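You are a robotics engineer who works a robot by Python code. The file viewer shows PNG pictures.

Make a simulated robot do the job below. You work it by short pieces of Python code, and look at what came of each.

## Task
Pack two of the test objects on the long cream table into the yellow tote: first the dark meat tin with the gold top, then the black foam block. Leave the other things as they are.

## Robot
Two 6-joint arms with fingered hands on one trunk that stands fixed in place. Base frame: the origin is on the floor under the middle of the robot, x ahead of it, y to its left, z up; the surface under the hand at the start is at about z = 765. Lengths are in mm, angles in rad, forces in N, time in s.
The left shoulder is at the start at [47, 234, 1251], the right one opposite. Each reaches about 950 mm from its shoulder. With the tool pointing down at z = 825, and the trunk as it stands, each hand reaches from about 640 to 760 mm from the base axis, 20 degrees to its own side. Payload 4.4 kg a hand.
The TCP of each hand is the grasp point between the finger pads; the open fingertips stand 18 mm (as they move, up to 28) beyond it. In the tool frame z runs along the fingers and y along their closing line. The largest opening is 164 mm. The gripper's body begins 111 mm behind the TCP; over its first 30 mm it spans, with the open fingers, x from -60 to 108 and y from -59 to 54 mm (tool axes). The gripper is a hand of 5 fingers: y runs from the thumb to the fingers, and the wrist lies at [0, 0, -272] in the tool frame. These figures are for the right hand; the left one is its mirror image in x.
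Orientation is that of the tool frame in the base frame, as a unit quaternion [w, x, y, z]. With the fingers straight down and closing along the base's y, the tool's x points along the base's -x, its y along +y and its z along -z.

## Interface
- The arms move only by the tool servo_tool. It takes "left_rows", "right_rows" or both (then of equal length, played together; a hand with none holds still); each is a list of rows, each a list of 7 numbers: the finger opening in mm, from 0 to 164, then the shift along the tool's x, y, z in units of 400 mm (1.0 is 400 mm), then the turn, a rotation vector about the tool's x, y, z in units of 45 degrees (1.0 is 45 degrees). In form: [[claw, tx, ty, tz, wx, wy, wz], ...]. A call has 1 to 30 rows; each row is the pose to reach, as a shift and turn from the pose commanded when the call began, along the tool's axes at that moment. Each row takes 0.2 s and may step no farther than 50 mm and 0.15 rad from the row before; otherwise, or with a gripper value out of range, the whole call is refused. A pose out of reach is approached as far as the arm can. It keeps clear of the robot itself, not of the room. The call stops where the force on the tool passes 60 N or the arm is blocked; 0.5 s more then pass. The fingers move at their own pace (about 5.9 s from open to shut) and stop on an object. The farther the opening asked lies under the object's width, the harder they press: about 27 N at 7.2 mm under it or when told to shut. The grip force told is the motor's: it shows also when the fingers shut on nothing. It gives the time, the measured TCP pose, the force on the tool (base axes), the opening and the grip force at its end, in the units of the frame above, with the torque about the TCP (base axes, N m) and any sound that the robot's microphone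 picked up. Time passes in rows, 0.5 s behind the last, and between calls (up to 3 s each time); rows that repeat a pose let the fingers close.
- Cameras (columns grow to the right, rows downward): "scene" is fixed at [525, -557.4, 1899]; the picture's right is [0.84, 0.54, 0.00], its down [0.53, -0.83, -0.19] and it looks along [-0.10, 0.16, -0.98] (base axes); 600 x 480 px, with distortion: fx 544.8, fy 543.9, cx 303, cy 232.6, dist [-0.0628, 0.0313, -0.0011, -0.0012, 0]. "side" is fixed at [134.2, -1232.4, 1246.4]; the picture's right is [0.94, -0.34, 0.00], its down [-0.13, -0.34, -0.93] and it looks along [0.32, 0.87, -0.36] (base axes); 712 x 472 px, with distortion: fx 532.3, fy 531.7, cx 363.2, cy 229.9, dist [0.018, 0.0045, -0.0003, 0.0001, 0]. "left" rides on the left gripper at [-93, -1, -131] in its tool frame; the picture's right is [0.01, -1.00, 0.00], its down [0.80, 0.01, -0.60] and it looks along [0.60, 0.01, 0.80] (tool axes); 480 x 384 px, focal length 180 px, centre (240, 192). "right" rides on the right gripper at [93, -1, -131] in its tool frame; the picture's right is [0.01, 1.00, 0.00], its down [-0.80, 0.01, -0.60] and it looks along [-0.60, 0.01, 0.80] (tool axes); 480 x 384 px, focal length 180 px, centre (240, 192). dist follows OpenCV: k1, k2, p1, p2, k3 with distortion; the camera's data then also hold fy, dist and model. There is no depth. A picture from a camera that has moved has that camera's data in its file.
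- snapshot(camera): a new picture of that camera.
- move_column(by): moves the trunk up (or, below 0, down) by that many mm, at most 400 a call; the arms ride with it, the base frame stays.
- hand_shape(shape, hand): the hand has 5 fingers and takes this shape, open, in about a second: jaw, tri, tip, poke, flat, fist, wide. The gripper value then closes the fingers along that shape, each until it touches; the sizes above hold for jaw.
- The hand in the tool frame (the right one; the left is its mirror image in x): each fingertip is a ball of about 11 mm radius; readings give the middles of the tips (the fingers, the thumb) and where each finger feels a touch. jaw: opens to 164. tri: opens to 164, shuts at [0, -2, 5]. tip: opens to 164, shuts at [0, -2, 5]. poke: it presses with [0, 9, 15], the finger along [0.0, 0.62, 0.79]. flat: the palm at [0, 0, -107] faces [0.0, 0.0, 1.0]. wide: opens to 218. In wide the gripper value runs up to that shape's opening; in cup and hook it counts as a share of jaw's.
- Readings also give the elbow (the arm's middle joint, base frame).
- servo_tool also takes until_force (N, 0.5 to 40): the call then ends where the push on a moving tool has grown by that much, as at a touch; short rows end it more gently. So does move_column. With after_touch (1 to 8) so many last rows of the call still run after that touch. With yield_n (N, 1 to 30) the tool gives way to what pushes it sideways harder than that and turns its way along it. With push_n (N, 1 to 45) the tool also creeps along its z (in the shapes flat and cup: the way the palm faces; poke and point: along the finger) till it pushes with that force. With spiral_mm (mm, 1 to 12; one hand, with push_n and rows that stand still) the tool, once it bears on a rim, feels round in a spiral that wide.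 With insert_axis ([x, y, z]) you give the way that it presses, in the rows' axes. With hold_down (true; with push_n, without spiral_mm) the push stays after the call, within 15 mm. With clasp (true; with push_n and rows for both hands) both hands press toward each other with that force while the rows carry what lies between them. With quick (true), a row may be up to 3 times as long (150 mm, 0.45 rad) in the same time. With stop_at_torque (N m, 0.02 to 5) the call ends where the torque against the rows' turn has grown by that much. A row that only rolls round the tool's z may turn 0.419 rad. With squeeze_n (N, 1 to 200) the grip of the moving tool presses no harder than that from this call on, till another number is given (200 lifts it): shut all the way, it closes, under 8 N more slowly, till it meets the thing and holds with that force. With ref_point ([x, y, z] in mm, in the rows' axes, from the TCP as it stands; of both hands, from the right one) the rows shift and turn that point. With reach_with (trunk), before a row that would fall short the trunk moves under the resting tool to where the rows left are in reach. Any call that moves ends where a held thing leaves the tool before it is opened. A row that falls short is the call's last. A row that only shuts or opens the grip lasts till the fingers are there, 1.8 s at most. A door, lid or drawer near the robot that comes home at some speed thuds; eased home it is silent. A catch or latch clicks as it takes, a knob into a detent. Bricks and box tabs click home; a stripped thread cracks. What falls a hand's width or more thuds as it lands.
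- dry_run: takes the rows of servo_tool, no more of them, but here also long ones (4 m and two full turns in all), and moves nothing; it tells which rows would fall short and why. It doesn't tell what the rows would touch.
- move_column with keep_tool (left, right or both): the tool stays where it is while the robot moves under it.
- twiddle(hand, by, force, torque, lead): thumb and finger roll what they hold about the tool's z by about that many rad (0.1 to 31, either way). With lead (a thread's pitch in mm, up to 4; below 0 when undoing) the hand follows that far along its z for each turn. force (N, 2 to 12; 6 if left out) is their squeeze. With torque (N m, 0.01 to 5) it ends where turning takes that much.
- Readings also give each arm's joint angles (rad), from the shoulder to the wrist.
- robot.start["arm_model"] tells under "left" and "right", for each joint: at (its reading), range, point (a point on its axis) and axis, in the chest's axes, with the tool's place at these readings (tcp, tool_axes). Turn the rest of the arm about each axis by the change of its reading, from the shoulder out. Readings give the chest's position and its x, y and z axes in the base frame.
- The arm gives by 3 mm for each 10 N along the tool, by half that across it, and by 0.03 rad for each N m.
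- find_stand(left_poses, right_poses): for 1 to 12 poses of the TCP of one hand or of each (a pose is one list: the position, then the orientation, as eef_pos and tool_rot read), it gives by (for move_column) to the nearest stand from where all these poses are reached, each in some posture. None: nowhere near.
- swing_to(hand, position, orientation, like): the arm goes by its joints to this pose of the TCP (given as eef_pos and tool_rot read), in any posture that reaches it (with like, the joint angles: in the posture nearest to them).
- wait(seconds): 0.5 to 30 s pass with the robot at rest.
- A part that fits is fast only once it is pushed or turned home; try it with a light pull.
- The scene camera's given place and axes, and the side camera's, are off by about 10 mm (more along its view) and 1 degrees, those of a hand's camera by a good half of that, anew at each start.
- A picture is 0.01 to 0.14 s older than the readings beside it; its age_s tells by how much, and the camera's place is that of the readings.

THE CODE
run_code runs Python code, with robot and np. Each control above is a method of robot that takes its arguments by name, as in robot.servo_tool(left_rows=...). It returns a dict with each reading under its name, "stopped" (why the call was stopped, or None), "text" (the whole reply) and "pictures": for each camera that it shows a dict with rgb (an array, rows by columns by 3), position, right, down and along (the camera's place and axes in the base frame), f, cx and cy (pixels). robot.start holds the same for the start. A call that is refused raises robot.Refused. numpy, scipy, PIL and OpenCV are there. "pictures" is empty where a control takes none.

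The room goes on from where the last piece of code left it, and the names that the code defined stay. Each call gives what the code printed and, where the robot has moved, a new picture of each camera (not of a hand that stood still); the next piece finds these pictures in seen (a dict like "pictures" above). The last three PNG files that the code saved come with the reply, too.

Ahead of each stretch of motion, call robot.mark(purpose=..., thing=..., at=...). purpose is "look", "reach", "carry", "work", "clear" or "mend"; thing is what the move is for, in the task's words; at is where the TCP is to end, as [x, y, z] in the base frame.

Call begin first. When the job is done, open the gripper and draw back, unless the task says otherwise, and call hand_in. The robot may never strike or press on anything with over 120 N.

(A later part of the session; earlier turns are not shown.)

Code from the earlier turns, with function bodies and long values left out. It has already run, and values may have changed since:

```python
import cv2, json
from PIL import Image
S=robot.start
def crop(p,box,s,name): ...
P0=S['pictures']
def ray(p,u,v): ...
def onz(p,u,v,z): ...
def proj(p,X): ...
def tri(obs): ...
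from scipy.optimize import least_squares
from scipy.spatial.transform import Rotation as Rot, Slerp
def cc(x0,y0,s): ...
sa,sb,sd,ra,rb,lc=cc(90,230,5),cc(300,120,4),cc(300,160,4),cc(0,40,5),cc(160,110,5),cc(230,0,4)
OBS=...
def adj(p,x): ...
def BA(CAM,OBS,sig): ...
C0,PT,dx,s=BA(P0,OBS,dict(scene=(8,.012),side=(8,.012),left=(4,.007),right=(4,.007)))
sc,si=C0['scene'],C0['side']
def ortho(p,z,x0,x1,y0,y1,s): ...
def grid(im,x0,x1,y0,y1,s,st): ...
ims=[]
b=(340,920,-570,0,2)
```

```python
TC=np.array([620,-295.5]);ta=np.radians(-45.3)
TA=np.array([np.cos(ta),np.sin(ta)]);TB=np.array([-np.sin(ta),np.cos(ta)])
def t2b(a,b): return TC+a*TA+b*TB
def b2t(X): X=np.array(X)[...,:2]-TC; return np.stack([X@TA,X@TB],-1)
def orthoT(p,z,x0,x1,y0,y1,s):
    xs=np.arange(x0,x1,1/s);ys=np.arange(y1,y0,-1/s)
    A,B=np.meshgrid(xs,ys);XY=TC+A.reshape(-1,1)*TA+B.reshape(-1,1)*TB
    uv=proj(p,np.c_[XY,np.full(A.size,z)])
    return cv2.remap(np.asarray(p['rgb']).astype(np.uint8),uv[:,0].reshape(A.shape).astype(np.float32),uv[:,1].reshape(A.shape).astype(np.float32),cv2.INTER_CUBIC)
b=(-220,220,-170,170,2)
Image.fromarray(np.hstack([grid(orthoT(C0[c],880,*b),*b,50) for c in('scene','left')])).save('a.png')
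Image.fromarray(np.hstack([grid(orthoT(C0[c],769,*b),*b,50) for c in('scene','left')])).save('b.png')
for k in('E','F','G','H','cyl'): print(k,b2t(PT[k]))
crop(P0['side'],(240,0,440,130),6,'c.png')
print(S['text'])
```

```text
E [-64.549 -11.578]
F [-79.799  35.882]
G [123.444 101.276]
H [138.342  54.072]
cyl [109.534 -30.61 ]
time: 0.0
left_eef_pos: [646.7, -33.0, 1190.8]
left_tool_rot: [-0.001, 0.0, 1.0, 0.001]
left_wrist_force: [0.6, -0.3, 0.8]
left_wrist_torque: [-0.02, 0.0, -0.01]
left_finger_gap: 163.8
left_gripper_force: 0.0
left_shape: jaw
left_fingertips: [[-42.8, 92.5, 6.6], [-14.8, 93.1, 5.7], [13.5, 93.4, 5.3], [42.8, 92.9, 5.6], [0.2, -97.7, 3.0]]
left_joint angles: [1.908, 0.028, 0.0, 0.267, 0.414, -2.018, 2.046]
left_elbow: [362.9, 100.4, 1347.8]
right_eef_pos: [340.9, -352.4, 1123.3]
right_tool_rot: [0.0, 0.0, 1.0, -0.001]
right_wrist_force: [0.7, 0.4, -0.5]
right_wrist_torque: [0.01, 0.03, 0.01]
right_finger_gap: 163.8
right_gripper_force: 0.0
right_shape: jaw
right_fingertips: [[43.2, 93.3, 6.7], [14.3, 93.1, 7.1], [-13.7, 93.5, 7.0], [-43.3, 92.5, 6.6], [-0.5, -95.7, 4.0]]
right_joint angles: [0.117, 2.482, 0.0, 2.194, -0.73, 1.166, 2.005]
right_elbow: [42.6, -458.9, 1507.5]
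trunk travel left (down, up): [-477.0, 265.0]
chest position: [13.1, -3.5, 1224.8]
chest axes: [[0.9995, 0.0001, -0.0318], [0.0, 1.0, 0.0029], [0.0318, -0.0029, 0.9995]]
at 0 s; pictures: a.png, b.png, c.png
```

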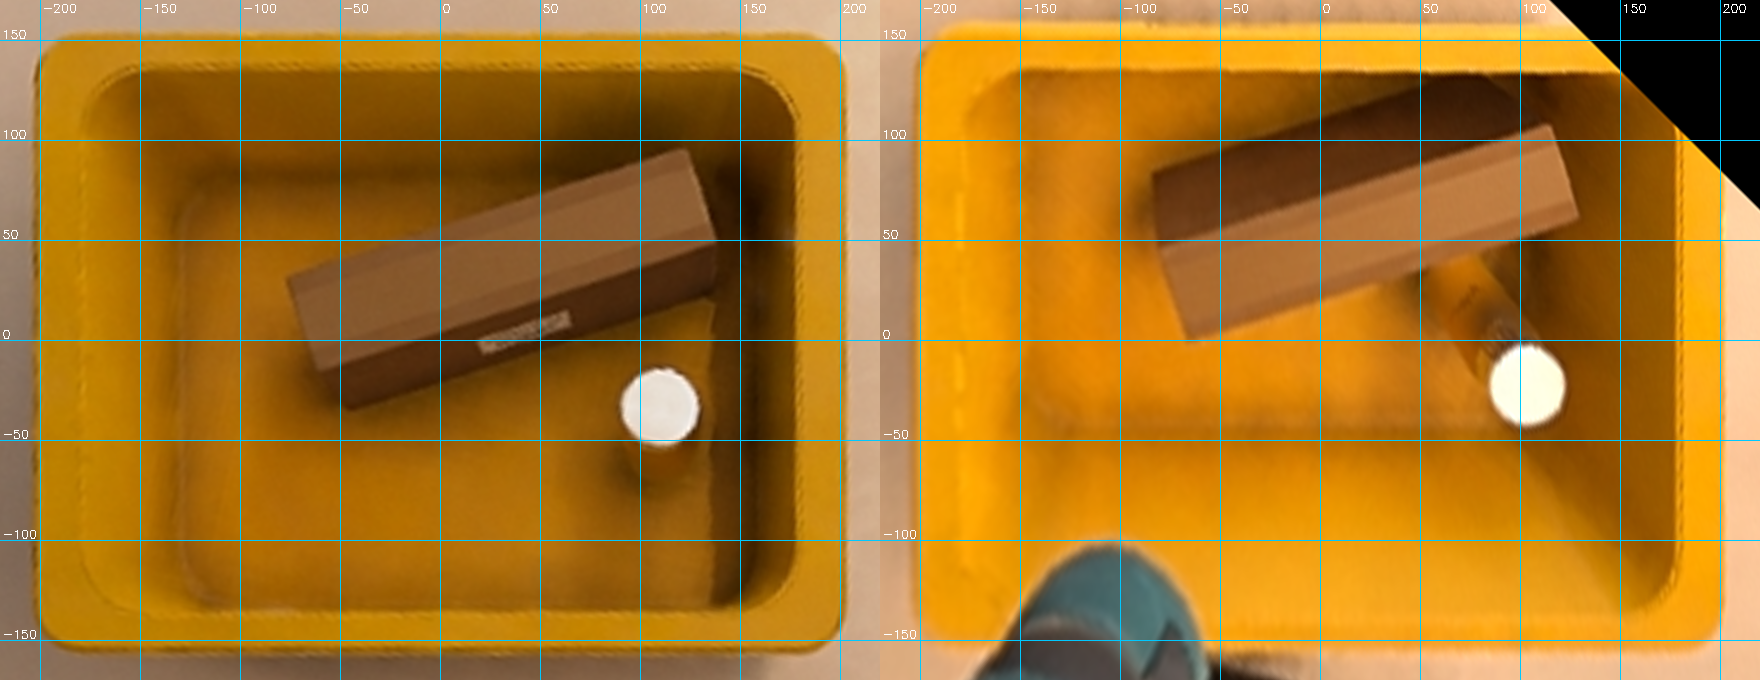

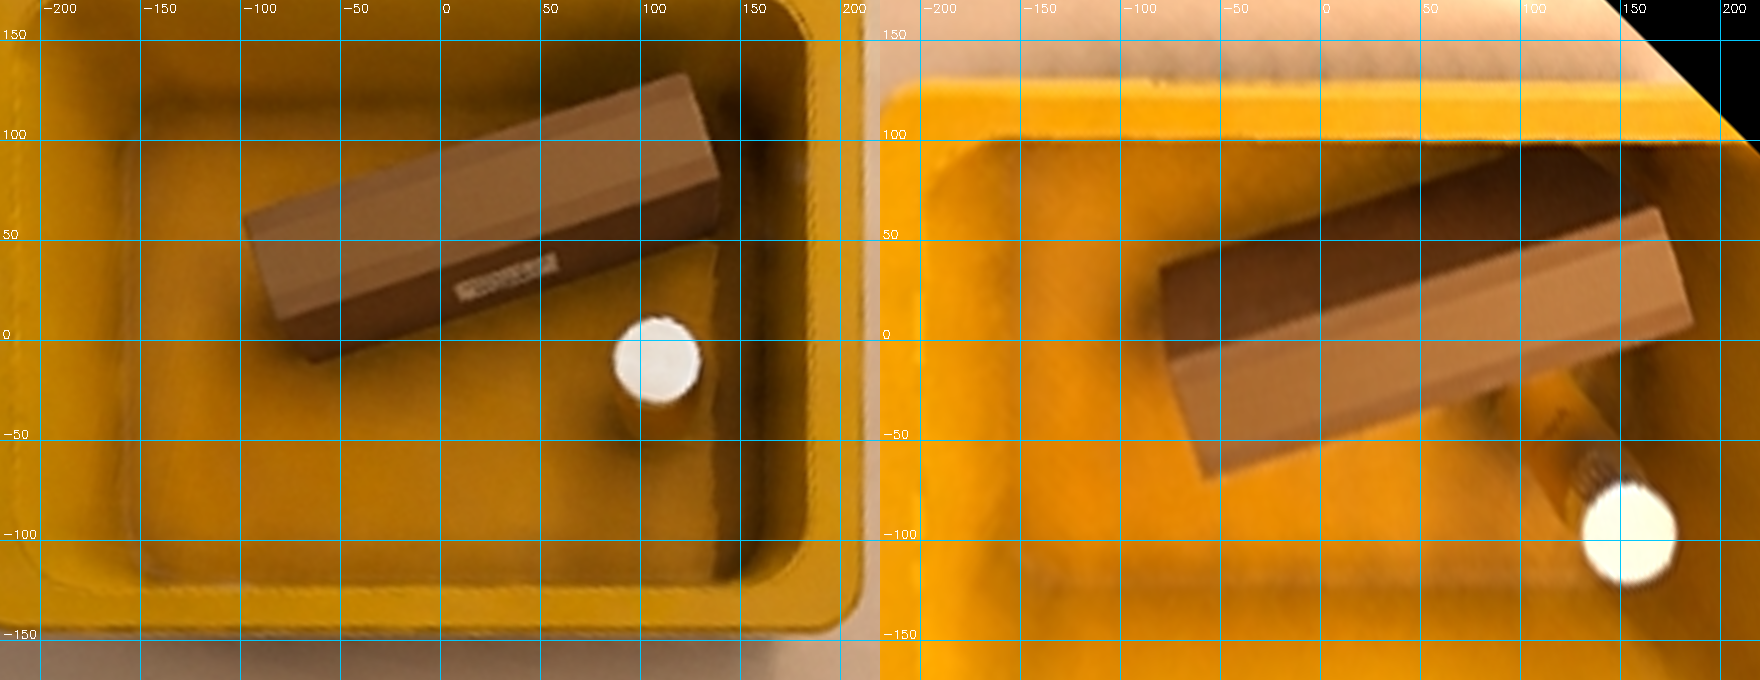

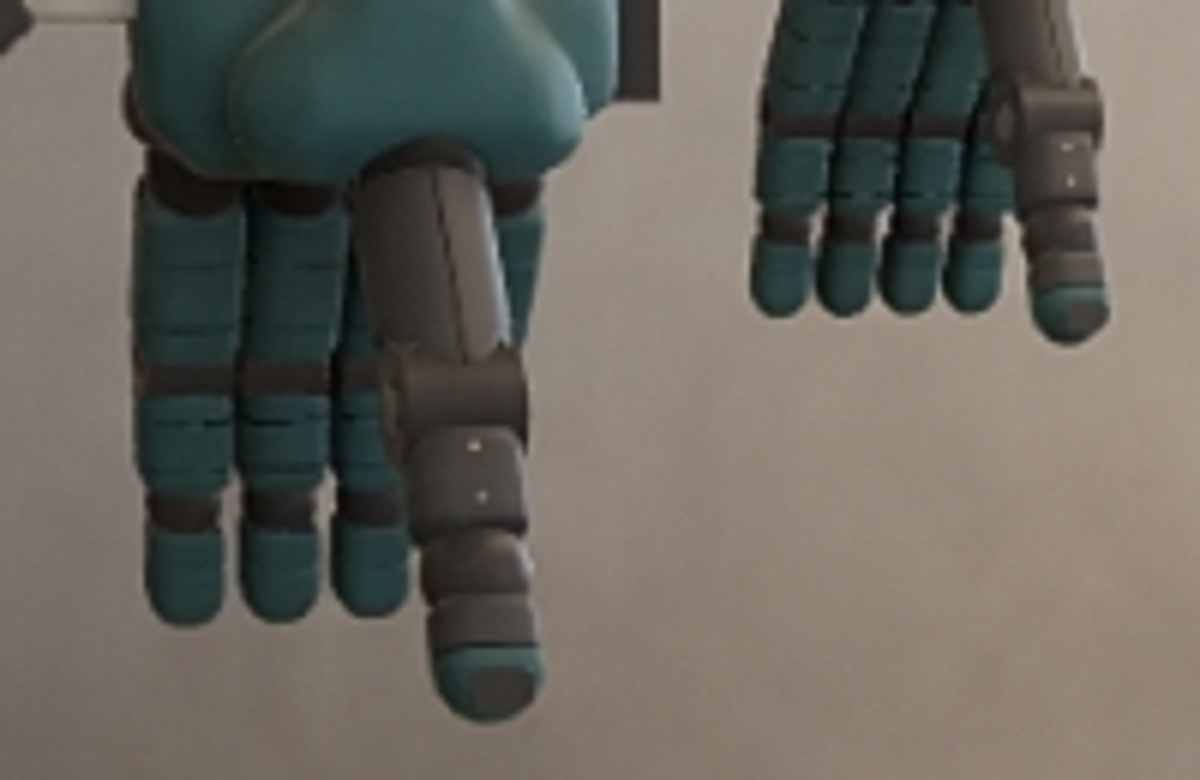

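```python
def sdbox(P,c,ang,hx,hy,r=0):
    d=P[:,:2]-c;u=np.array([np.cos(ang),np.sin(ang)]);v=np.array([-u[1],u[0]])
    q=np.c_[abs(d@u)-hx+r,abs(d@v)-hy+r]
    return np.linalg.norm(np.maximum(q,0),axis=1)+np.minimum(q.max(1),0)-r
def ext(d,P,top):
    h=P[:,2]-top
    return np.where(h>0,np.hypot(np.maximum(d,0),h),d)
cart=np.array([b2t(PT[k]) for k in 'EFGH']);cc0=cart.mean(0);e=cart[3]-cart[0];cang=np.arctan2(e[1],e[0])
cyl=b2t(PT['cyl'])
def env(P):
    t=np.clip((P[:,2]-769)/111,0,1)
    return dict(wall=ext(-sdbox(P,np.zeros(2),0,160+18*t,120+15*t,22+10*t),P,880),
      carton=ext(sdbox(P,cc0,cang,107,25),P,864),cyl=ext(np.linalg.norm(P[:,:2]-cyl,axis=1)-20,P,868))
def hand(g):
    L=[]
    yt=g/2+11;yp=80-(93-yt)*0.38
    for x in(-43,-14,14,43):
        for t in np.linspace(0,1,6): L.append([x,yt+(yp-yt)*t+3*np.sin(np.pi*t),16-67*t,11.5+2.5*t])
        for t in(.33,.66,1): L.append([x,yp+(40-yp)*t,-51-56*t,14])
    yt=-(g/2+14)
    for t in np.linspace(0,1,6): L.append([0,yt+(-45-yt)*t,14-66*t,14+5*t])
    return np.array(L)
def place(L,c,psi,z):
    y=np.array([np.cos(psi),np.sin(psi)]);x=np.array([-y[1],y[0]])
    return np.c_[c+L[:,:1]*x+L[:,1:2]*y,z-L[:,2]]
def outline(hx,hy,r):
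    L=[]
    for s in(-1,1):
        L+=[[x,s*(hy-r),0,r] for x in np.linspace(-hx+r,hx-r,15)]+[[s*(hx-r),y,0,r] for y in np.linspace(-hy+r,hy-r,15)]
    return np.array(L)
OT,OF=outline(49,28.5,11),outline(37.5,33,3)
HT,HF=hand(70),hand(79)
def clear(v,pt,pf,verbose=False):
    out={}
    for nm,c,ps,items in(('tin',v[:2],pt,((HT,840,'h'),(OT,772,'o'))),('foam',v[2:4],pf,((HF,815,'h'),(OF,772,'o')))):
        for L,z,k in items:
            P=place(L,c,ps-ta,z);E=env(P)
            if nm=='foam': E['tin']=ext(sdbox(P,v[:2],pt-ta,28.5,49,11),P,851)
            for o,d in E.items(): out[nm+k+'-'+o]=round(float((d-L[:,3]).min()),2)
    return out if verbose else min(out.values())
from scipy.optimize import differential_evolution as DE
for rt in((20,100),(100,170),(170,260),(-100,0)):
  for rf in((0,90),(90,170),(170,260),(-100,0)):
    r=DE(lambda v:-clear(v,np.radians(v[4]),np.radians(v[5])),[(-130,110),(-100,100),(-130,110),(-100,100),rt,rf],maxiter=70,popsize=12,seed=1,polish=False,tol=1e-3)
    print(rt,rf,r.x.round(0),-r.fun)
```

```text
(20, 100) (0, 90) [-85. -63.  62. -69.  94.  89.] 3.09
(20, 100) (90, 170) [ 40. -60. -81. -68.  63. 120.] 6.74
(20, 100) (170, 260) [-86. -66.  46. -49.  87. 225.] 5.06
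(20, 100) (-100, 0) [-85. -63.  12. -70. 100. -29.] 4.82
(100, 170) (0, 90) [-93. -63.  55. -57. 141.  63.] 2.3
(100, 170) (90, 170) [ 20. -48. -76. -63. 158. 114.] 9.67
(100, 170) (170, 260) [-95. -63.  32. -37. 135. 173.] 7.79
(100, 170) (-100, 0) [  33.  -64. -104.  -34.  135.  -99.] 7.5
(170, 260) (0, 90) [-96. -47.  62. -69. 220.  89.] 3.1
(170, 260) (90, 170) [ 32. -41. -77. -63. 198. 122.] 6.97
(170, 260) (170, 260) [-94. -52. 105. -29. 225. 208.] 6.63
(170, 260) (-100, 0) [ 41. -42. -84. -71. 182. -38.] 5.5
(-100, 0) (0, 90) [-92. -67.  62. -69. -45.  89.] 3.07
(-100, 0) (90, 170) [-100.  -59.   43.  -69.  -56.  126.] 6.33
(-100, 0) (170, 260) [-21. -62. 105. -29. -41. 213.] 6.63
(-100, 0) (-100, 0) [-101.  -59.    7.  -68.  -56.  -38.] 6.35
at 0 s; pictures: none, as the robot has not moved
```

```python
r=DE(lambda v:-clear(v,np.radians(v[4]),np.radians(v[5])),[(0,60),(-80,-30),(-110,-50),(-90,-40),(130,185),(90,150)],maxiter=150,popsize=15,seed=2,polish=False,tol=1e-4)
V=r.x;print(V,clear(V,np.radians(V[4]),np.radians(V[5]),True))
print(t2b(*V[:2]),t2b(*V[2:4]))
def Rpsi(d):
    p=np.radians(d);y=np.array([np.cos(p),np.sin(p),0]);z=np.array([0,0,-1.]);return Rot.from_matrix(np.c_[np.cross(y,z),y,z])
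def q2R(q): return Rot.from_quat([q[1],q[2],q[3],q[0]])
def R2q(R): q=R.as_quat();return [float(q[3]),*map(float,q[:3])]
def rows(st,poses):
    p0=np.array(st['right_eef_pos']);R0=q2R(st['right_tool_rot']);out=[]
    for p,R,g in poses:
        out.append([float(g),*map(float,R0.inv().apply(np.array(p)-p0)/400),*map(float,(R0.inv()*R).as_rotvec()/(np.pi/4))])
    return out
def steps(rw):
    a=np.vstack([np.zeros(7),rw]);d=np.diff(a,axis=0)
    return (np.linalg.norm(d[:,1:4],axis=1)*400).round(0),(np.linalg.norm(d[:,4:],axis=1)*np.pi/4).round(2)
ease=lambda t:(lambda u:u*u*(3-2*u))(np.clip(t,0,1))
def show(st):
    for k in('stopped','time','right_eef_pos','right_tool_rot','right_wrist_force','right_wrist_torque','right_finger_gap','right_gripper_force','right_fingertips','right_joint angles','right_elbow'): print(k,st.get(k))
    M=q2R(st['right_tool_rot']).as_matrix();print('psi',np.degrees(np.arctan2(M[1,1],M[0,1])),'z',M[:,2])
TIN=np.array([311,-785.]);FOAM=np.array([379.5,-495])
pt,pf=t2b(*V[:2]),t2b(*V[2:4])
seq=[([*TIN,920],Rpsi(76),90),([*TIN,836],Rpsi(76),90),([*TIN,990],Rpsi(76),50),([*pt,990],Rpsi(V[4]),50),([*pt,840],Rpsi(V[4]),50),([*pt,950],Rpsi(V[4]),70),([*FOAM,950],Rpsi(30),95),([*FOAM,810],Rpsi(30),95),([*FOAM,970],Rpsi(30),60),([*pf,970],Rpsi(V[5]),60),([*pf,815],Rpsi(V[5]),60)]
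print(robot.dry_run(right_rows=rows(S,seq))['text'])
```

```text
[ 20.044 -47.57  -74.966 -58.989 157.895 113.479] {'tinh-wall': 9.68, 'tinh-carton': 9.68, 'tinh-cyl': 9.68, 'tino-wall': 20.01, 'tino-carton': 9.68, 'tino-cyl': 40.47, 'foamh-wall': 10.65, 'foamh-carton': 24.76, 'foamh-cyl': 108.84, 'foamh-tin': 11.11, 'foamo-wall': 15.4, 'foamo-carton': 10.22, 'foamo-cyl': 121.22, 'foamo-tin': 14.75}
[ 600.287 -343.208] [ 525.34  -283.707]
right hand would fall short: row 1, 2, 3, 4, 5, 6, 7, 10, 11 (row 1: the arm can't take that pose from this posture; short by 428.0 mm and 0.209 rad; the last pose is in reach with the trunk moved by 50.0 mm; with reach_with the robot looks for a place from which the rows are in reach)
right fingertips at the last pose, as now bent (base frame): [[447.0, -214.0, 810.0], [474.0, -202.0, 810.0], [499.0, -191.0, 810.0], [526.0, -179.0, 811.0], [562.0, -370.0, 813.0]]
at 0 s; pictures: scene, side
```

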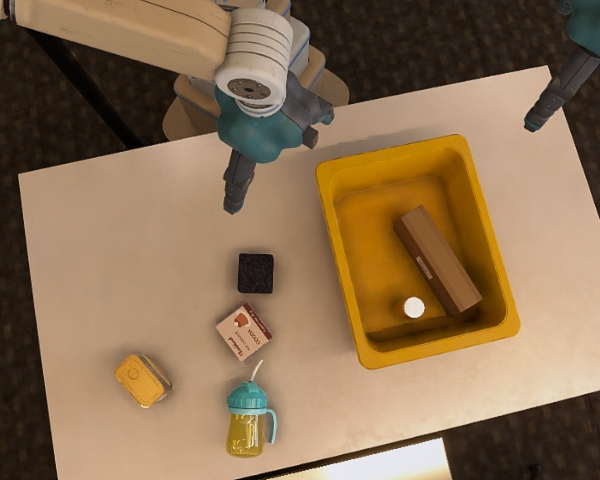

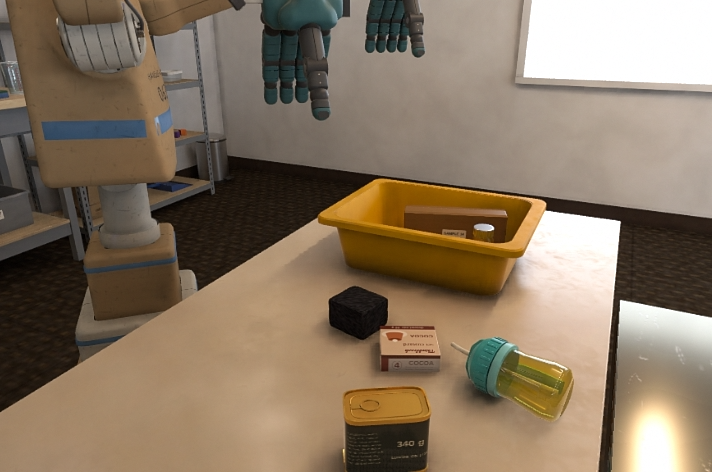

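```python
AM=S['arm_model']['right'];q0=np.array(AM['at']);RG=np.array(AM['range']);JP=np.array(AM['point']);JA=np.array(AM['axis'])
idx=[0,1,3,4,5,6]
CH=np.array(S['chest position']);CA=np.array(S['chest axes']).T
def rv(a,t):
    K=np.array([[0,-a[2],a[1]],[a[2],0,-a[0]],[-a[1],a[0],0]]);return np.eye(3)+np.sin(t)*K+(1-np.cos(t))*K@K
def fk(q,dz=0,full=False):
    R=CA.copy();t=CH+[0,0,dz];pts=[]
    for k,i in enumerate(idx):
        pts.append(R@JP[i]+t)
        Ri=rv(JA[i]/np.linalg.norm(JA[i]),q[k]-q0[i]);t=t+R@(JP[i]-Ri@JP[i]);R=R@Ri
    p=R@np.array(AM['tcp'])+t;M=R@np.array(AM['tool_axes']).T
    return (p,M,np.array(pts)) if full else (p,M)
print(fk(q0[idx],0,True))
def ik(p,R,qi,dz=0):
    M0=R.as_matrix()
    def f(q):
        P,M=fk(q,dz);return np.r_[P-p,200*(M-M0).ravel()]
    s=least_squares(f,np.clip(qi,RG[idx,0]+1e-4,RG[idx,1]-1e-4),bounds=(RG[idx,0],RG[idx,1]),max_nfev=60)
    return s.x,np.linalg.norm(s.fun)
rng=np.random.default_rng(0)
def allik(p,R,dz=0,n=25):
    out=[]
    for _ in range(n):
        q,e=ik(np.array(p,float),R,rng.uniform(RG[idx,0],RG[idx,1]),dz)
        if e<1 and not any(abs(q-o).max()<.05 for o in out): out.append(q)
    return out
print(RG[idx].T)
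print('start',allik(S['right_eef_pos'],Rpsi(90)))
for p,R,g in seq:
    print(np.round(p),[(q.round(2).tolist(),fk(q,0,True)[2][2].round().tolist()) for q in allik(p,R)])
print(robot.find_stand(right_poses=[[*map(float,p),*R2q(R)] for p,R,g in seq])['text'])
```

```text
(array([ 333.542, -347.922, 1128.762]), array([[-1.   , -0.001,  0.005],
       [-0.001,  1.   , -0.003],
       [-0.005, -0.003, -1.   ]]), array([[  25.741, -170.303, 1225.415],
       [  28.253, -242.304, 1225.526],
       [  42.421, -458.322, 1506.696],
       [ 146.554, -432.764, 1487.248],
       [ 332.09 , -347.111, 1400.752],
       [ 332.34 , -347.251, 1345.715]]))
[[-1.152 -0.401  0.035 -2.862 -2.007 -3.002]
 [ 2.967  2.566  2.513  2.862  2.007  3.002]]
start [array([ 0.07 ,  2.502,  2.168, -0.715,  1.14 ,  1.97 ]), array([ 0.07 ,  2.502,  2.168,  2.426, -1.141, -1.172])]
[ 311. -785.  920.] [([-0.1, 1.57, 1.08, 1.63, -1.47, -1.85], [44.0, -597.0, 1223.0]), ([-0.09, 1.57, 1.08, -1.51, 1.47, 1.29], [44.0, -597.0, 1223.0])]
[ 311. -785.  836.] [([-0.01, 1.38, 1.02, 1.43, -1.44, -1.88], [52.0, -589.0, 1156.0]), ([-0.01, 1.38, 1.02, -1.72, 1.44, 1.26], [52.0, -589.0, 1156.0])]
[ 311. -785.  990.] [([-0.17, 1.74, 1.08, 1.81, -1.49, -1.87], [46.0, -592.0, 1281.0]), ([-0.16, 1.74, 1.07, -1.33, 1.49, 1.28], [47.0, -592.0, 1280.0]), ([-0.84, 2.13, 1.02, 2.54, -1.17, -2.1], [101.0, -556.0, 1367.0]), ([-0.84, 2.13, 1.02, -0.6, 1.17, 1.04], [101.0, -556.0, 1367.0])]
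[ 600. -343.  990.] []
[ 600. -343.  840.] [([0.73, 0.44, 1.28, 0.45, -1.98, -2.66], [290.0, -360.0, 1008.0]), ([0.73, 0.44, 1.28, -2.7, 1.98, 0.48], [290.0, -360.0, 1008.0])]
[ 600. -343.  950.] []
[ 380. -495.  950.] [([0.08, 1.49, 1.95, 1.52, -1.65, -0.12], [68.0, -594.0, 1199.0]), ([-0.55, 2.36, 1.91, 2.21, -0.79, -0.39], [132.0, -503.0, 1437.0]), ([-0.55, 2.36, 1.91, -0.93, 0.79, 2.75], [133.0, -503.0, 1437.0])]
[ 380. -495.  810.] [([0.02, 1.06, 1.86, -2.06, 1.7, 2.87], [58.0, -551.0, 1054.0]), ([0.02, 1.06, 1.86, 1.08, -1.7, -0.27], [58.0, -551.0, 1054.0])]
[ 380. -495.  970.] [([-0.45, 2.29, 1.91, 2.16, -0.9, -0.35], [113.0, -515.0, 1432.0]), ([-0.46, 2.29, 1.91, -0.98, 0.9, 2.79], [113.0, -515.0, 1432.0]), ([0.09, 1.56, 1.95, 1.58, -1.63, -0.12], [68.0, -595.0, 1222.0])]
[ 525. -284.  970.] []
[ 525. -284.  815.] []
by: None
at 0 s; pictures: scene, side
```

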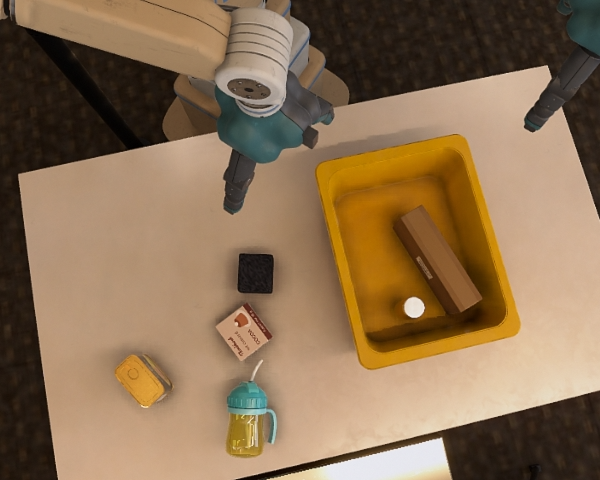

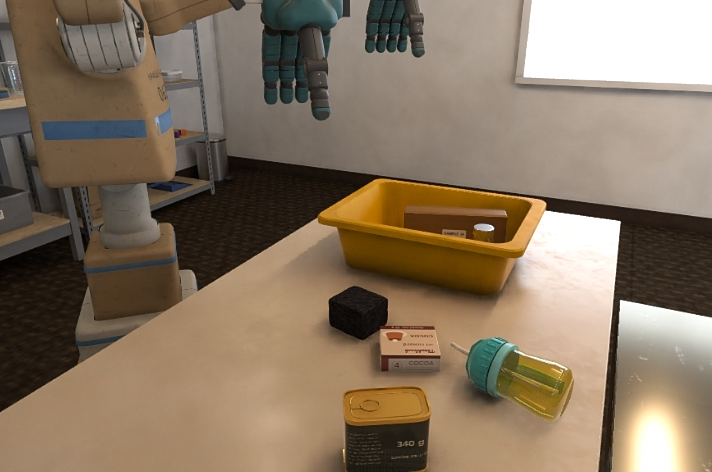

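```python
qa,e=ik(np.array([*TIN,935]),Rpsi(76),np.array([-0.09,1.57,1.08,-1.51,1.47,1.29]));print(qa,e)
for t in np.linspace(0,1,9):
    p,M,pts=fk(q0[idx]*(1-t)+qa*t,0,True);print(p.round(),M[:,2].round(2),pts[2].round())
for dz in(170,200,230):
    q=np.array([-0.01,1.38,1.02,-1.72,1.44,1.26]);print('dz',dz)
    for p,ps in(([*TIN,836+dz],76),([*(TIN+pt)/2,1000],117),([*pt,975],158),([*pt,840],158),([*pt,935],158),([*(pt+FOAM)/2,935],94),([*FOAM,900],30),([*FOAM,808],30),([*FOAM,950],30),([*(pf+FOAM)/2,950],70),([*pf,950],113.5),([*pf,812],113.5)):
        q,e=ik(np.array(p),Rpsi(ps),q,dz);print(np.round(p),ps,q.round(2),round(e,1),fk(q,dz,True)[2][2].round())
```

```text
[-0.109  1.608  1.084 -1.475  1.474  1.294] 0.006799615374838095
[ 334. -348. 1129.] [ 0.01 -0.   -1.  ] [  42. -458. 1507.]
[ 377. -388. 1138.] [ 0.08  0.02 -1.  ] [  50. -488. 1481.]
[ 411. -439. 1141.] [ 0.14  0.02 -0.99] [  55. -514. 1452.]
[ 433. -498. 1134.] [ 0.18  0.02 -0.98] [  59. -537. 1420.]
[ 442. -562. 1116.] [ 0.2   0.01 -0.98] [  61. -557. 1386.]
[ 434. -627. 1086.] [ 0.19 -0.01 -0.98] [  60. -573. 1350.]
[ 410. -689. 1045.] [ 0.15 -0.02 -0.99] [  57. -585. 1313.]
[ 369. -743.  993.] [ 0.09 -0.02 -1.  ] [  52. -593. 1274.]
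[ 311. -785.  935.] [-0. -0. -1.] [  44. -596. 1236.]
dz 170
[ 311. -785. 1006.] 76 [-0.01  1.38  1.02 -1.72  1.44  1.26] 0.0 [  52. -589. 1326.]
[ 456. -564. 1000.] 117 [ 0.29  1.02  1.47 -2.14  1.76  1.1 ] 0.0 [ 132. -537. 1226.]
[ 600. -343.  975.] 158 [ 0.7   0.42  1.24 -2.73  1.9   0.46] 0.0 [ 282. -354. 1167.]
[ 600. -343.  840.] 158 [ 0.66  0.33  0.9  -2.82  1.55  0.37] 0.0 [ 275. -328. 1149.]
[ 600. -343.  935.] 158 [ 0.67  0.39  1.16 -2.76  1.81  0.43] 0.0 [ 276. -347. 1158.]
[ 490. -419.  935.] 94 [ 0.35  0.61  1.57 -2.52  1.88  1.61] 0.0 [ 171. -435. 1132.]
[ 380. -495.  900.] 30 [ 0.    0.86  1.73 -2.27  1.65  2.74] 0.0 [  52. -511. 1165.]
[ 380. -495.  808.] 30 [ 0.02  0.68  1.51 -2.46  1.52  2.59] 0.0 [  56. -466. 1121.]
[ 380. -495.  950.] 30 [ 0.01  0.98  1.81 -2.15  1.69  2.83] 0.0 [  55. -537. 1200.]
[ 452. -389.  950.] 70 [ 0.27  0.59  1.77 -2.5   1.96  2.12] 0.0 [ 144. -434. 1120.]
[ 525. -284.  950.] 113.5 [ 0.48  0.28  1.58 -2.82  2.01  1.32] 4.0 [ 220. -324. 1106.]
[ 525. -284.  812.] 113.5 [ 0.42  0.23  1.26 -2.86  1.65  1.22] 12.8 [ 199. -310. 1090.]
dz 200
[ 311. -785. 1036.] 76 [-0.01  1.38  1.02 -1.72  1.44  1.26] 0.0 [  52. -589. 1356.]
[ 456. -564. 1000.] 117 [ 0.27  0.96  1.43 -2.19  1.72  1.06] 0.0 [ 131. -527. 1240.]
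[ 600. -343.  975.] 158 [ 0.68  0.4   1.18 -2.75  1.83  0.44] 0.0 [ 278. -348. 1190.]
[ 600. -343.  840.] 158 [ 0.69  0.31  0.78 -2.83  1.44  0.34] 0.0 [ 281. -321. 1182.]
[ 600. -343.  935.] 158 [ 0.66  0.37  1.1  -2.78  1.73  0.41] 0.0 [ 273. -341. 1182.]
[ 490. -419.  935.] 94 [ 0.33  0.57  1.51 -2.57  1.82  1.57] 0.0 [ 167. -424. 1153.]
[ 380. -495.  900.] 30 [ 0.    0.8   1.67 -2.34  1.62  2.69] 0.0 [  52. -496. 1179.]
[ 380. -495.  808.] 30 [ 0.03  0.64  1.43 -2.5   1.46  2.54] 0.0 [  60. -452. 1141.]
[ 380. -495.  950.] 30 [ 0.01  0.91  1.77 -2.22  1.67  2.77] 0.0 [  53. -522. 1208.]
[ 452. -389.  950.] 70 [ 0.25  0.55  1.72 -2.56  1.91  2.08] 0.0 [ 137. -422. 1139.]
[ 525. -284.  950.] 113.5 [ 0.46  0.26  1.53 -2.86  1.95  1.29] 0.0 [ 213. -317. 1129.]
[ 525. -284.  812.] 113.5 [ 0.43  0.22  1.16 -2.86  1.55  1.19] 15.2 [ 201. -307. 1121.]
dz 230
[ 311. -785. 1066.] 76 [-0.01  1.38  1.02 -1.72  1.44  1.26] 0.0 [  52. -589. 1386.]
[ 456. -564. 1000.] 117 [ 0.27  0.91  1.38 -2.25  1.68  1.03] 0.0 [ 132. -517. 1255.]
[ 600. -343.  975.] 158 [ 0.66  0.37  1.12 -2.77  1.76  0.42] 0.0 [ 274. -343. 1214.]
[ 600. -343.  840.] 158 [ 0.73  0.3   0.6  -2.83  1.32  0.31] 0.0 [ 293. -312. 1222.]
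[ 600. -343.  935.] 158 [ 0.66  0.35  1.02 -2.8   1.65  0.39] 0.0 [ 273. -335. 1209.]
[ 490. -419.  935.] 94 [ 0.32  0.54  1.45 -2.61  1.75  1.53] 0.0 [ 164. -414. 1175.]
[ 380. -495.  900.] 30 [ 0.01  0.74  1.6  -2.4   1.57  2.64] 0.0 [  53. -481. 1194.]
[ 380. -495.  808.] 30 [ 0.05  0.59  1.33 -2.54  1.39  2.5 ] 0.0 [  67. -439. 1163.]
[ 380. -495.  950.] 30 [ 0.    0.84  1.71 -2.3   1.64  2.72] 0.0 [  52. -506. 1220.]
[ 452. -389.  950.] 70 [ 0.23  0.51  1.66 -2.61  1.84  2.03] 0.0 [ 131. -411. 1160.]
[ 525. -284.  950.] 113.5 [ 0.44  0.25  1.47 -2.86  1.87  1.27] 3.9 [ 206. -315. 1155.]
[ 525. -284.  812.] 113.5 [ 0.45  0.21  1.04 -2.86  1.46  1.17] 16.8 [ 207. -303. 1153.]
at 0 s; pictures: none, as the robot has not moved
```

```python
robot.mark(purpose="reach",thing="dark meat tin with the gold top",at=[311,-785,836])
st=robot.swing_to(hand="right",position=[311.,-785.,935.],orientation=R2q(Rpsi(76)),like=[-0.109,1.608,0.0,1.084,-1.475,1.474,1.294])
show(st);print(st['chest position'],st['chest axes'],st['left_eef_pos'])
```

```text
stopped None
time 2.6
right_eef_pos [313.9, -787.6, 931.3]
right_tool_rot [0.001, 0.123, 0.992, 0.003]
right_wrist_force [-0.2, 0.7, 0.3]
right_wrist_torque [-0.04, 0.01, -0.01]
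right_finger_gap 163.8
right_gripper_force 0.0
right_fingertips [[43.2, 93.3, 6.7], [14.3, 93.1, 7.1], [-13.7, 93.5, 7.0], [-43.3, 92.5, 6.6], [-0.5, -95.7, 4.0]]
right_joint angles [-0.18, 1.651, 0.0, 1.112, -1.403, 1.428, 1.3]
right_elbow [41.3, -597.6, 1254.6]
psi 75.86394149703303 z [ 0.003  0.006 -1.   ]
[13.9, -4.6, 1223.7] [[0.9995, 0.0001, -0.0312], [0.0001, 1.0, 0.0053], [0.0312, -0.0053, 0.9995]] [648.3, -31.9, 1190.5]
at 3 s; pictures: scene, right, side
```

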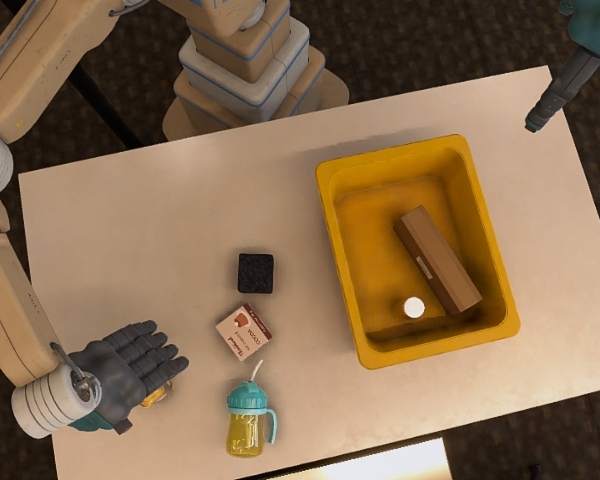

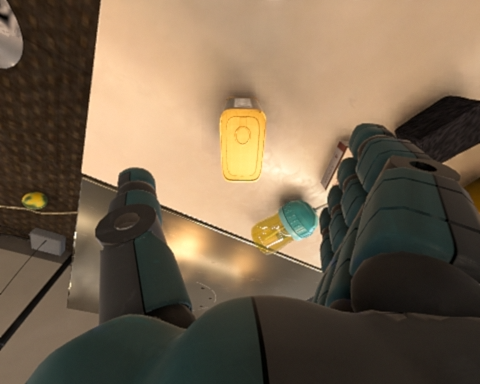

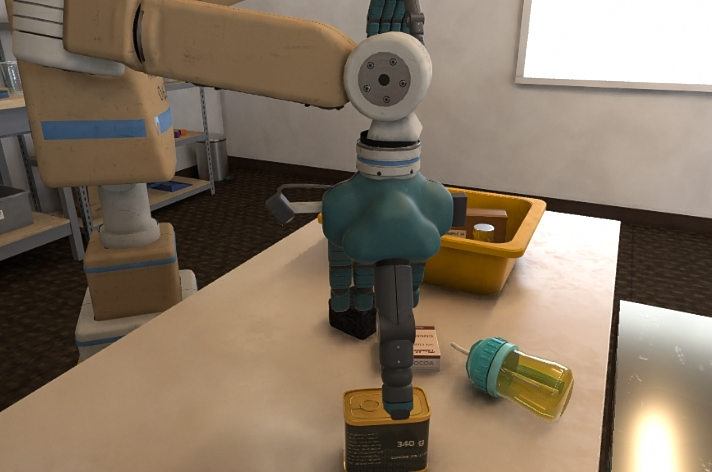

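```python
P1=dict(seen)
Rs=q2R(S['right_tool_rot'])
dpt,drt=Rs.inv().apply(dx[1,:3]),Rs.inv().apply(dx[1,3:])
def hc(p,st):
    R=q2R(st['right_tool_rot']);return adj(p,np.r_[R.apply(dpt),R.apply(drt)])
print(P1['right']['position'], np.array(st['right_eef_pos'])+q2R(st['right_tool_rot']).apply(Rs.inv().apply(P0['right']['position']-np.array(S['right_eef_pos']))))
b=(230,390,-860,-710,3);ims=[]
for p in(P1['right'],hc(P1['right'],st)):
    im=ortho(p,847,*b)
    hsv=cv2.cvtColor(im,cv2.COLOR_RGB2HSV)
    m=((hsv[...,1]>120)&(hsv[...,2]>150)).astype(np.uint8)
    m=cv2.morphologyEx(m,cv2.MORPH_CLOSE,np.ones((7,7)))
    cs,_=cv2.findContours(m,cv2.RETR_EXTERNAL,cv2.CHAIN_APPROX_NONE);k=max(cs,key=cv2.contourArea)
    (u,v),(w,h),a=cv2.minAreaRect(k);print(b[0]+u/3,b[3]-v/3,w/3,h/3,a)
    ims.append(grid(im,*b,20))
Image.fromarray(np.hstack(ims)).save('a.png')
crop(P1['right'],(180,80,360,260),5,'b.png')
d=robot.dry_run(right_rows=[[164,0,0,0,0,0,0]]);print(d['text'])
print(np.array(st['right_eef_pos'])+q2R(st['right_tool_rot']).apply(st['right_fingertips']))
```

```text
[ 222.9 -765.4 1062.6] [ 224.483 -766.086 1062.382]
314.14972432454425 -783.2803243001302 96.61642456054688 56.362762451171875 13.240518569946289
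312.1262715657552 -782.7683563232422 96.31289672851562 56.298848470052086 13.134023666381836
every row is in reach
right fingertips at the last pose, as now bent (base frame): [[292.0, -684.0, 928.0], [320.0, -691.0, 928.0], [347.0, -698.0, 928.0], [375.0, -705.0, 928.0], [288.0, -878.0, 931.0]]
[[ 294.812 -686.538  925.125]
 [ 322.789 -693.788  924.76 ]
 [ 350.039 -700.239  924.897]
 [ 378.497 -708.44   925.328]
 [ 291.024 -880.5    926.707]]
at 3 s; pictures: scene, side, a.png, b.png
```

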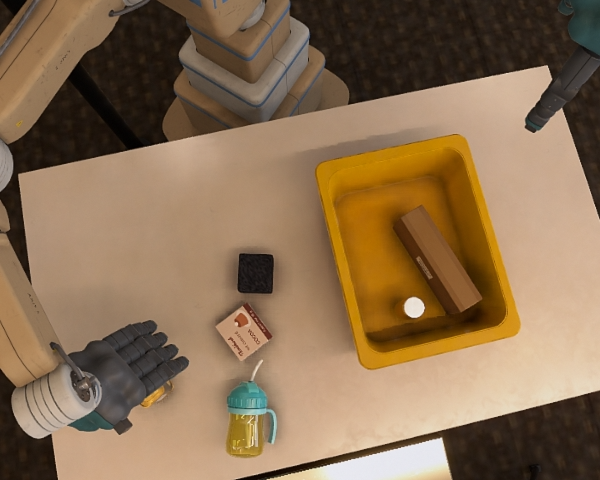

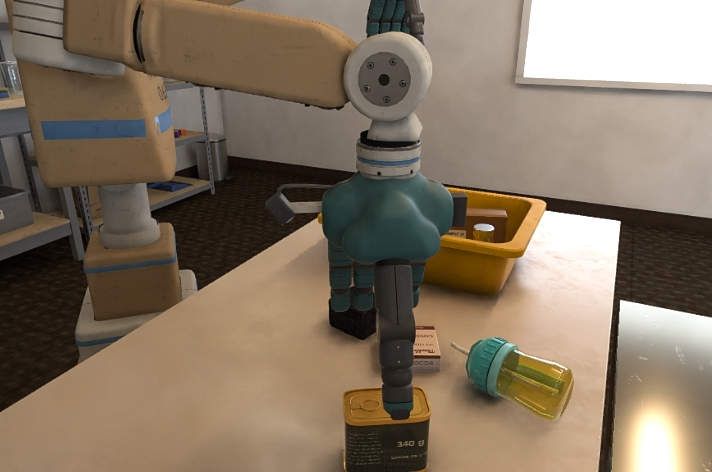

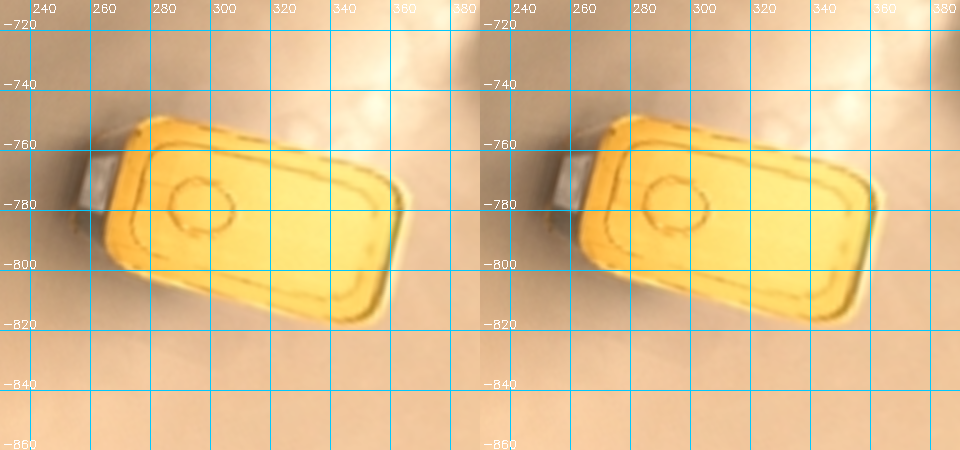

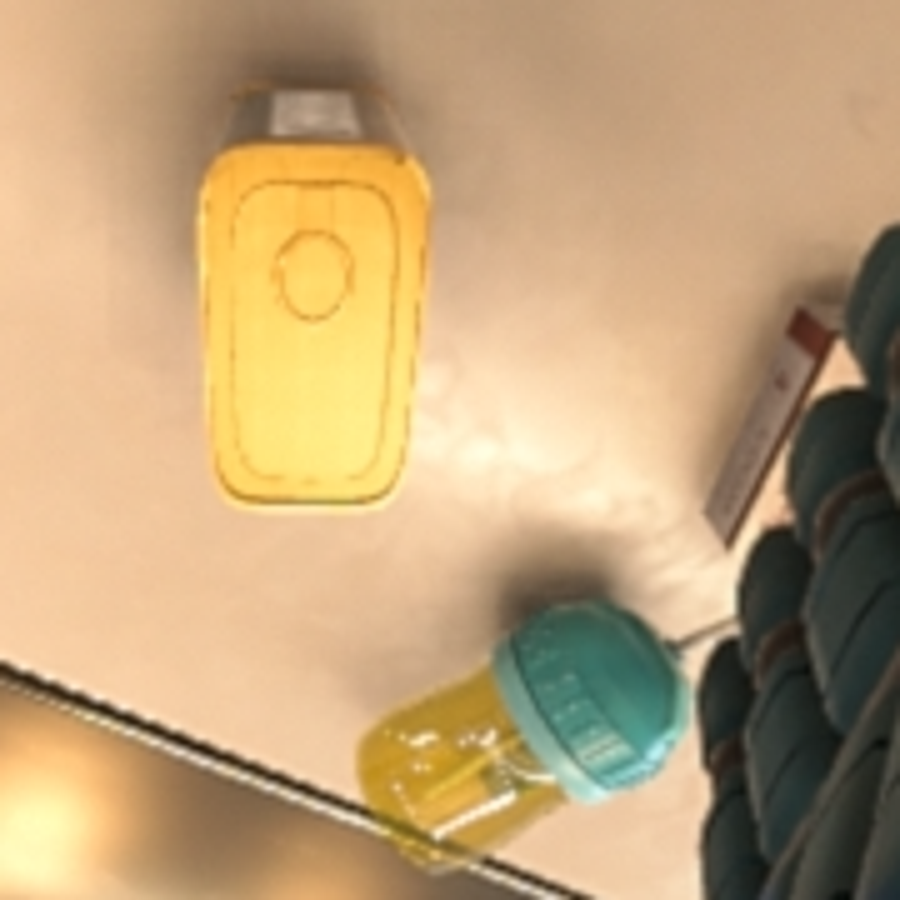

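```python
TIN=np.array([312,-783.5])
cmd=dict(right_eef_pos=[311,-785,935],right_tool_rot=R2q(Rpsi(76)))
def line(c,p1,R1,g,n):
    p0=np.array(c['right_eef_pos'],float);sl=Slerp([0,1],Rot.concatenate([q2R(c['right_tool_rot']),R1]))
    return [(p0+(np.array(p1)-p0)*ease(i/n),sl(ease(i/n)),g) for i in range(1,n+1)]
ps=line(cmd,[*TIN,832],Rpsi(76.6),76,14)
rw=rows(cmd,ps);d=robot.dry_run(right_rows=rw);print(d['text'])
if d['text'].startswith('every'):
    robot.mark(purpose="reach",thing="dark meat tin with the gold top",at=[312,-783.5,832])
    st=robot.servo_tool(right_rows=rw);show(st)
```

```text
every row is in reach
right fingertips at the last pose, as now bent (base frame): [[292.0, -683.0, 825.0], [320.0, -690.0, 825.0], [347.0, -696.0, 825.0], [375.0, -703.0, 825.0], [290.0, -877.0, 828.0]]
stopped stopped in row 14 (right hand): the force on the tool passed its limit at 60 N (the readings are from after the stop); the commanded pose is now the measured one
time 7.0
right_eef_pos [319.0, -792.8, 858.3]
right_tool_rot [-0.008, 0.121, 0.99, -0.067]
right_wrist_force [1.6, -1.2, 3.4]
right_wrist_torque [-0.23, 0.02, 0.1]
right_finger_gap 78.2
right_gripper_force 0.0
right_fingertips [[43.0, 50.2, 6.2], [14.1, 50.4, 6.4], [-14.5, 50.3, 6.5], [-43.4, 50.1, 5.4], [-0.2, -54.1, 4.3]]
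right_joint angles [-0.12, 1.475, 0.0, 1.197, -1.744, 1.379, 1.428]
right_elbow [39.1, -595.2, 1189.4]
psi 76.06202242417588 z [-0.032 -0.131 -0.991]
at 7 s; hardest force stop 60 N; pictures: scene, right, side
```

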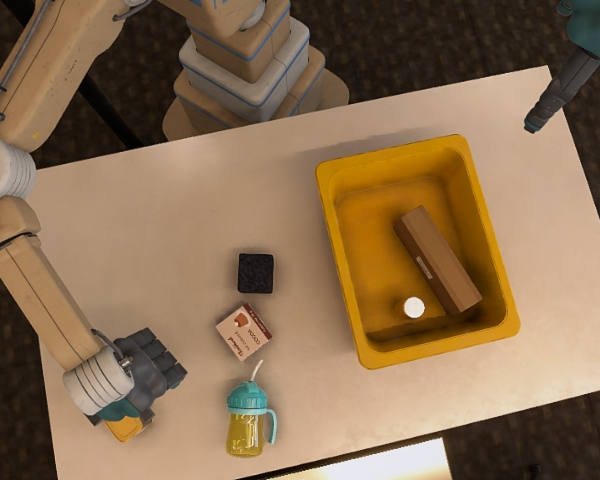

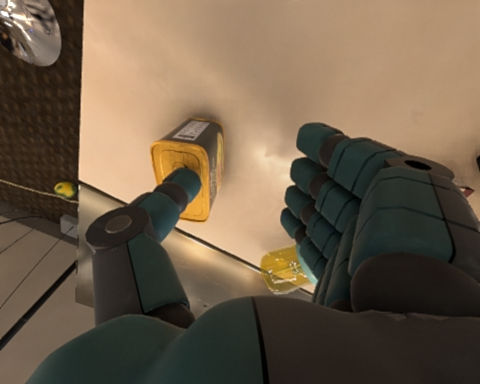

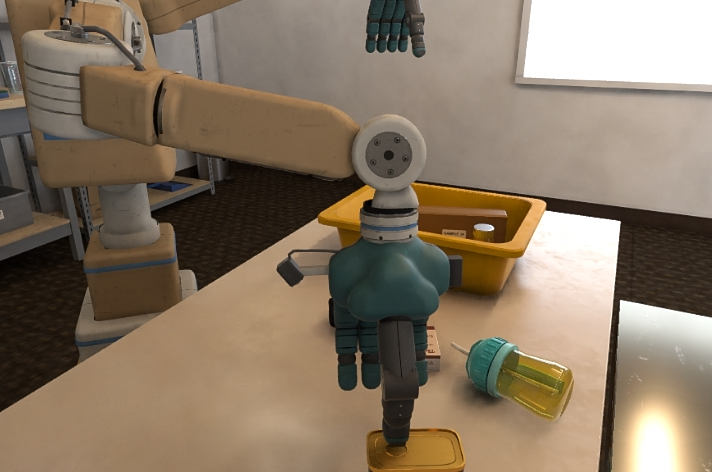

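```python
print(st['text'])
P2=dict(seen);st2=st
crop(P2['right'],(60,80,360,300),4,'a.png')
crop(P2['side'],(280,200,520,472),4,'b.png')
crop(P2['scene'],(30,300,230,480),5,'c.png')
print(np.array(st['right_eef_pos'])+q2R(st['right_tool_rot']).apply(st['right_fingertips']))
print(fk(np.array(st['right_joint angles'])[idx],0,True))
print(fk(np.array([-0.18, 1.651, 1.112, -1.403, 1.428, 1.3]),0,True))
print(np.round(rw,4))
```

```text
time: 7.0
left_eef_pos: [647.5, -33.0, 1189.6]
left_tool_rot: [-0.001, 0.0, 1.0, 0.002]
left_wrist_force: [-0.1, 0.2, 0.5]
left_wrist_torque: [-0.01, -0.01, 0.02]
left_finger_gap: 163.8
left_gripper_force: 0.0
left_shape: jaw
left_fingertips: [[-42.8, 92.5, 6.6], [-14.8, 93.1, 5.7], [13.5, 93.4, 5.3], [42.8, 92.9, 5.6], [0.2, -97.7, 3.0]]
left_joint angles: [1.927, 0.03, 0.0, 0.222, 0.415, -1.993, 2.033]
left_elbow: [357.5, 98.8, 1359.8]
right_eef_pos: [319.0, -792.8, 858.3]
right_tool_rot: [-0.008, 0.121, 0.99, -0.067]
right_wrist_force: [1.6, -1.2, 3.4]
right_wrist_torque: [-0.23, 0.02, 0.1]
right_finger_gap: 78.2
right_gripper_force: 0.0
right_shape: jaw
right_fingertips: [[43.0, 50.2, 6.2], [14.1, 50.4, 6.4], [-14.5, 50.3, 6.5], [-43.4, 50.1, 5.4], [-0.2, -54.1, 4.3]]
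right_touch: [-, -, -, -, [0.2, -59.8, 19.2]]
right_joint angles: [-0.12, 1.475, 0.0, 1.197, -1.744, 1.379, 1.428]
right_elbow: [39.1, -595.2, 1189.4]
right joints allow a turn about the tool's z of: [1.571, -4.363]
trunk travel left (down, up): [-477.0, 265.0]
chest position: [14.5, -6.9, 1225.1]
chest axes: [[0.9995, 0.0003, -0.0313], [-0.0001, 1.0, 0.0051], [0.0313, -0.0051, 0.9995]]
stops so far: 1, the hardest at 60 N
stopped in row 14 (right hand): the force on the tool passed its limit at 60 N (the readings are from after the stop); the commanded pose is now the measured one
[[ 289.048 -734.978  845.379]
 [ 317.139 -741.771  845.165]
 [ 344.87  -748.768  845.09 ]
 [ 372.907 -755.776  846.217]
 [ 306.144 -845.439  861.326]]
(array([ 311.315, -789.352,  865.089]), array([[-0.97 ,  0.241, -0.028],
       [ 0.243,  0.961, -0.136],
       [-0.006, -0.138, -0.99 ]]), array([[  25.741, -170.303, 1225.415],
       [  23.233, -242.304, 1225.656],
       [  36.527, -595.003, 1188.97 ],
       [ 118.399, -664.58 , 1170.783],
       [ 318.885, -752.489, 1134.468],
       [ 317.336, -759.904, 1079.954]]))
(array([ 307.166, -781.984,  937.538]), array([[-0.97 ,  0.243,  0.005],
       [ 0.243,  0.97 ,  0.001],
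       [-0.004,  0.002, -1.   ]]), array([[  25.741, -170.303, 1225.415],
       [  21.977, -242.248, 1225.869],
       [  39.077, -595.882, 1249.751],
       [ 114.707, -673.76 , 1240.274],
       [ 305.878, -782.155, 1209.53 ],
       [ 306.127, -782.075, 1154.492]]))
[[76.    -0.     0.     0.004  0.     0.    -0.   ]
 [76.    -0.     0.     0.014  0.     0.    -0.001]
 [76.    -0.     0.001  0.03   0.     0.    -0.002]
 [76.    -0.     0.001  0.051  0.     0.    -0.003]
 [76.    -0.     0.001  0.075  0.     0.    -0.004]
 [76.    -0.001  0.002  0.101  0.     0.    -0.005]
 [76.    -0.001  0.002  0.129  0.     0.    -0.007]
 [76.    -0.001  0.003  0.156  0.     0.    -0.008]
 [76.    -0.001  0.003  0.182  0.     0.    -0.009]
 [76.    -0.001  0.003  0.206  0.     0.    -0.011]
 [76.    -0.001  0.004  0.227  0.     0.    -0.012]
 [76.    -0.001  0.004  0.243  0.     0.    -0.013]
 [76.    -0.002  0.004  0.254  0.     0.    -0.013]
 [76.    -0.002  0.004  0.258  0.     0.    -0.013]]
at 7 s; pictures: a.png, b.png, c.png
```

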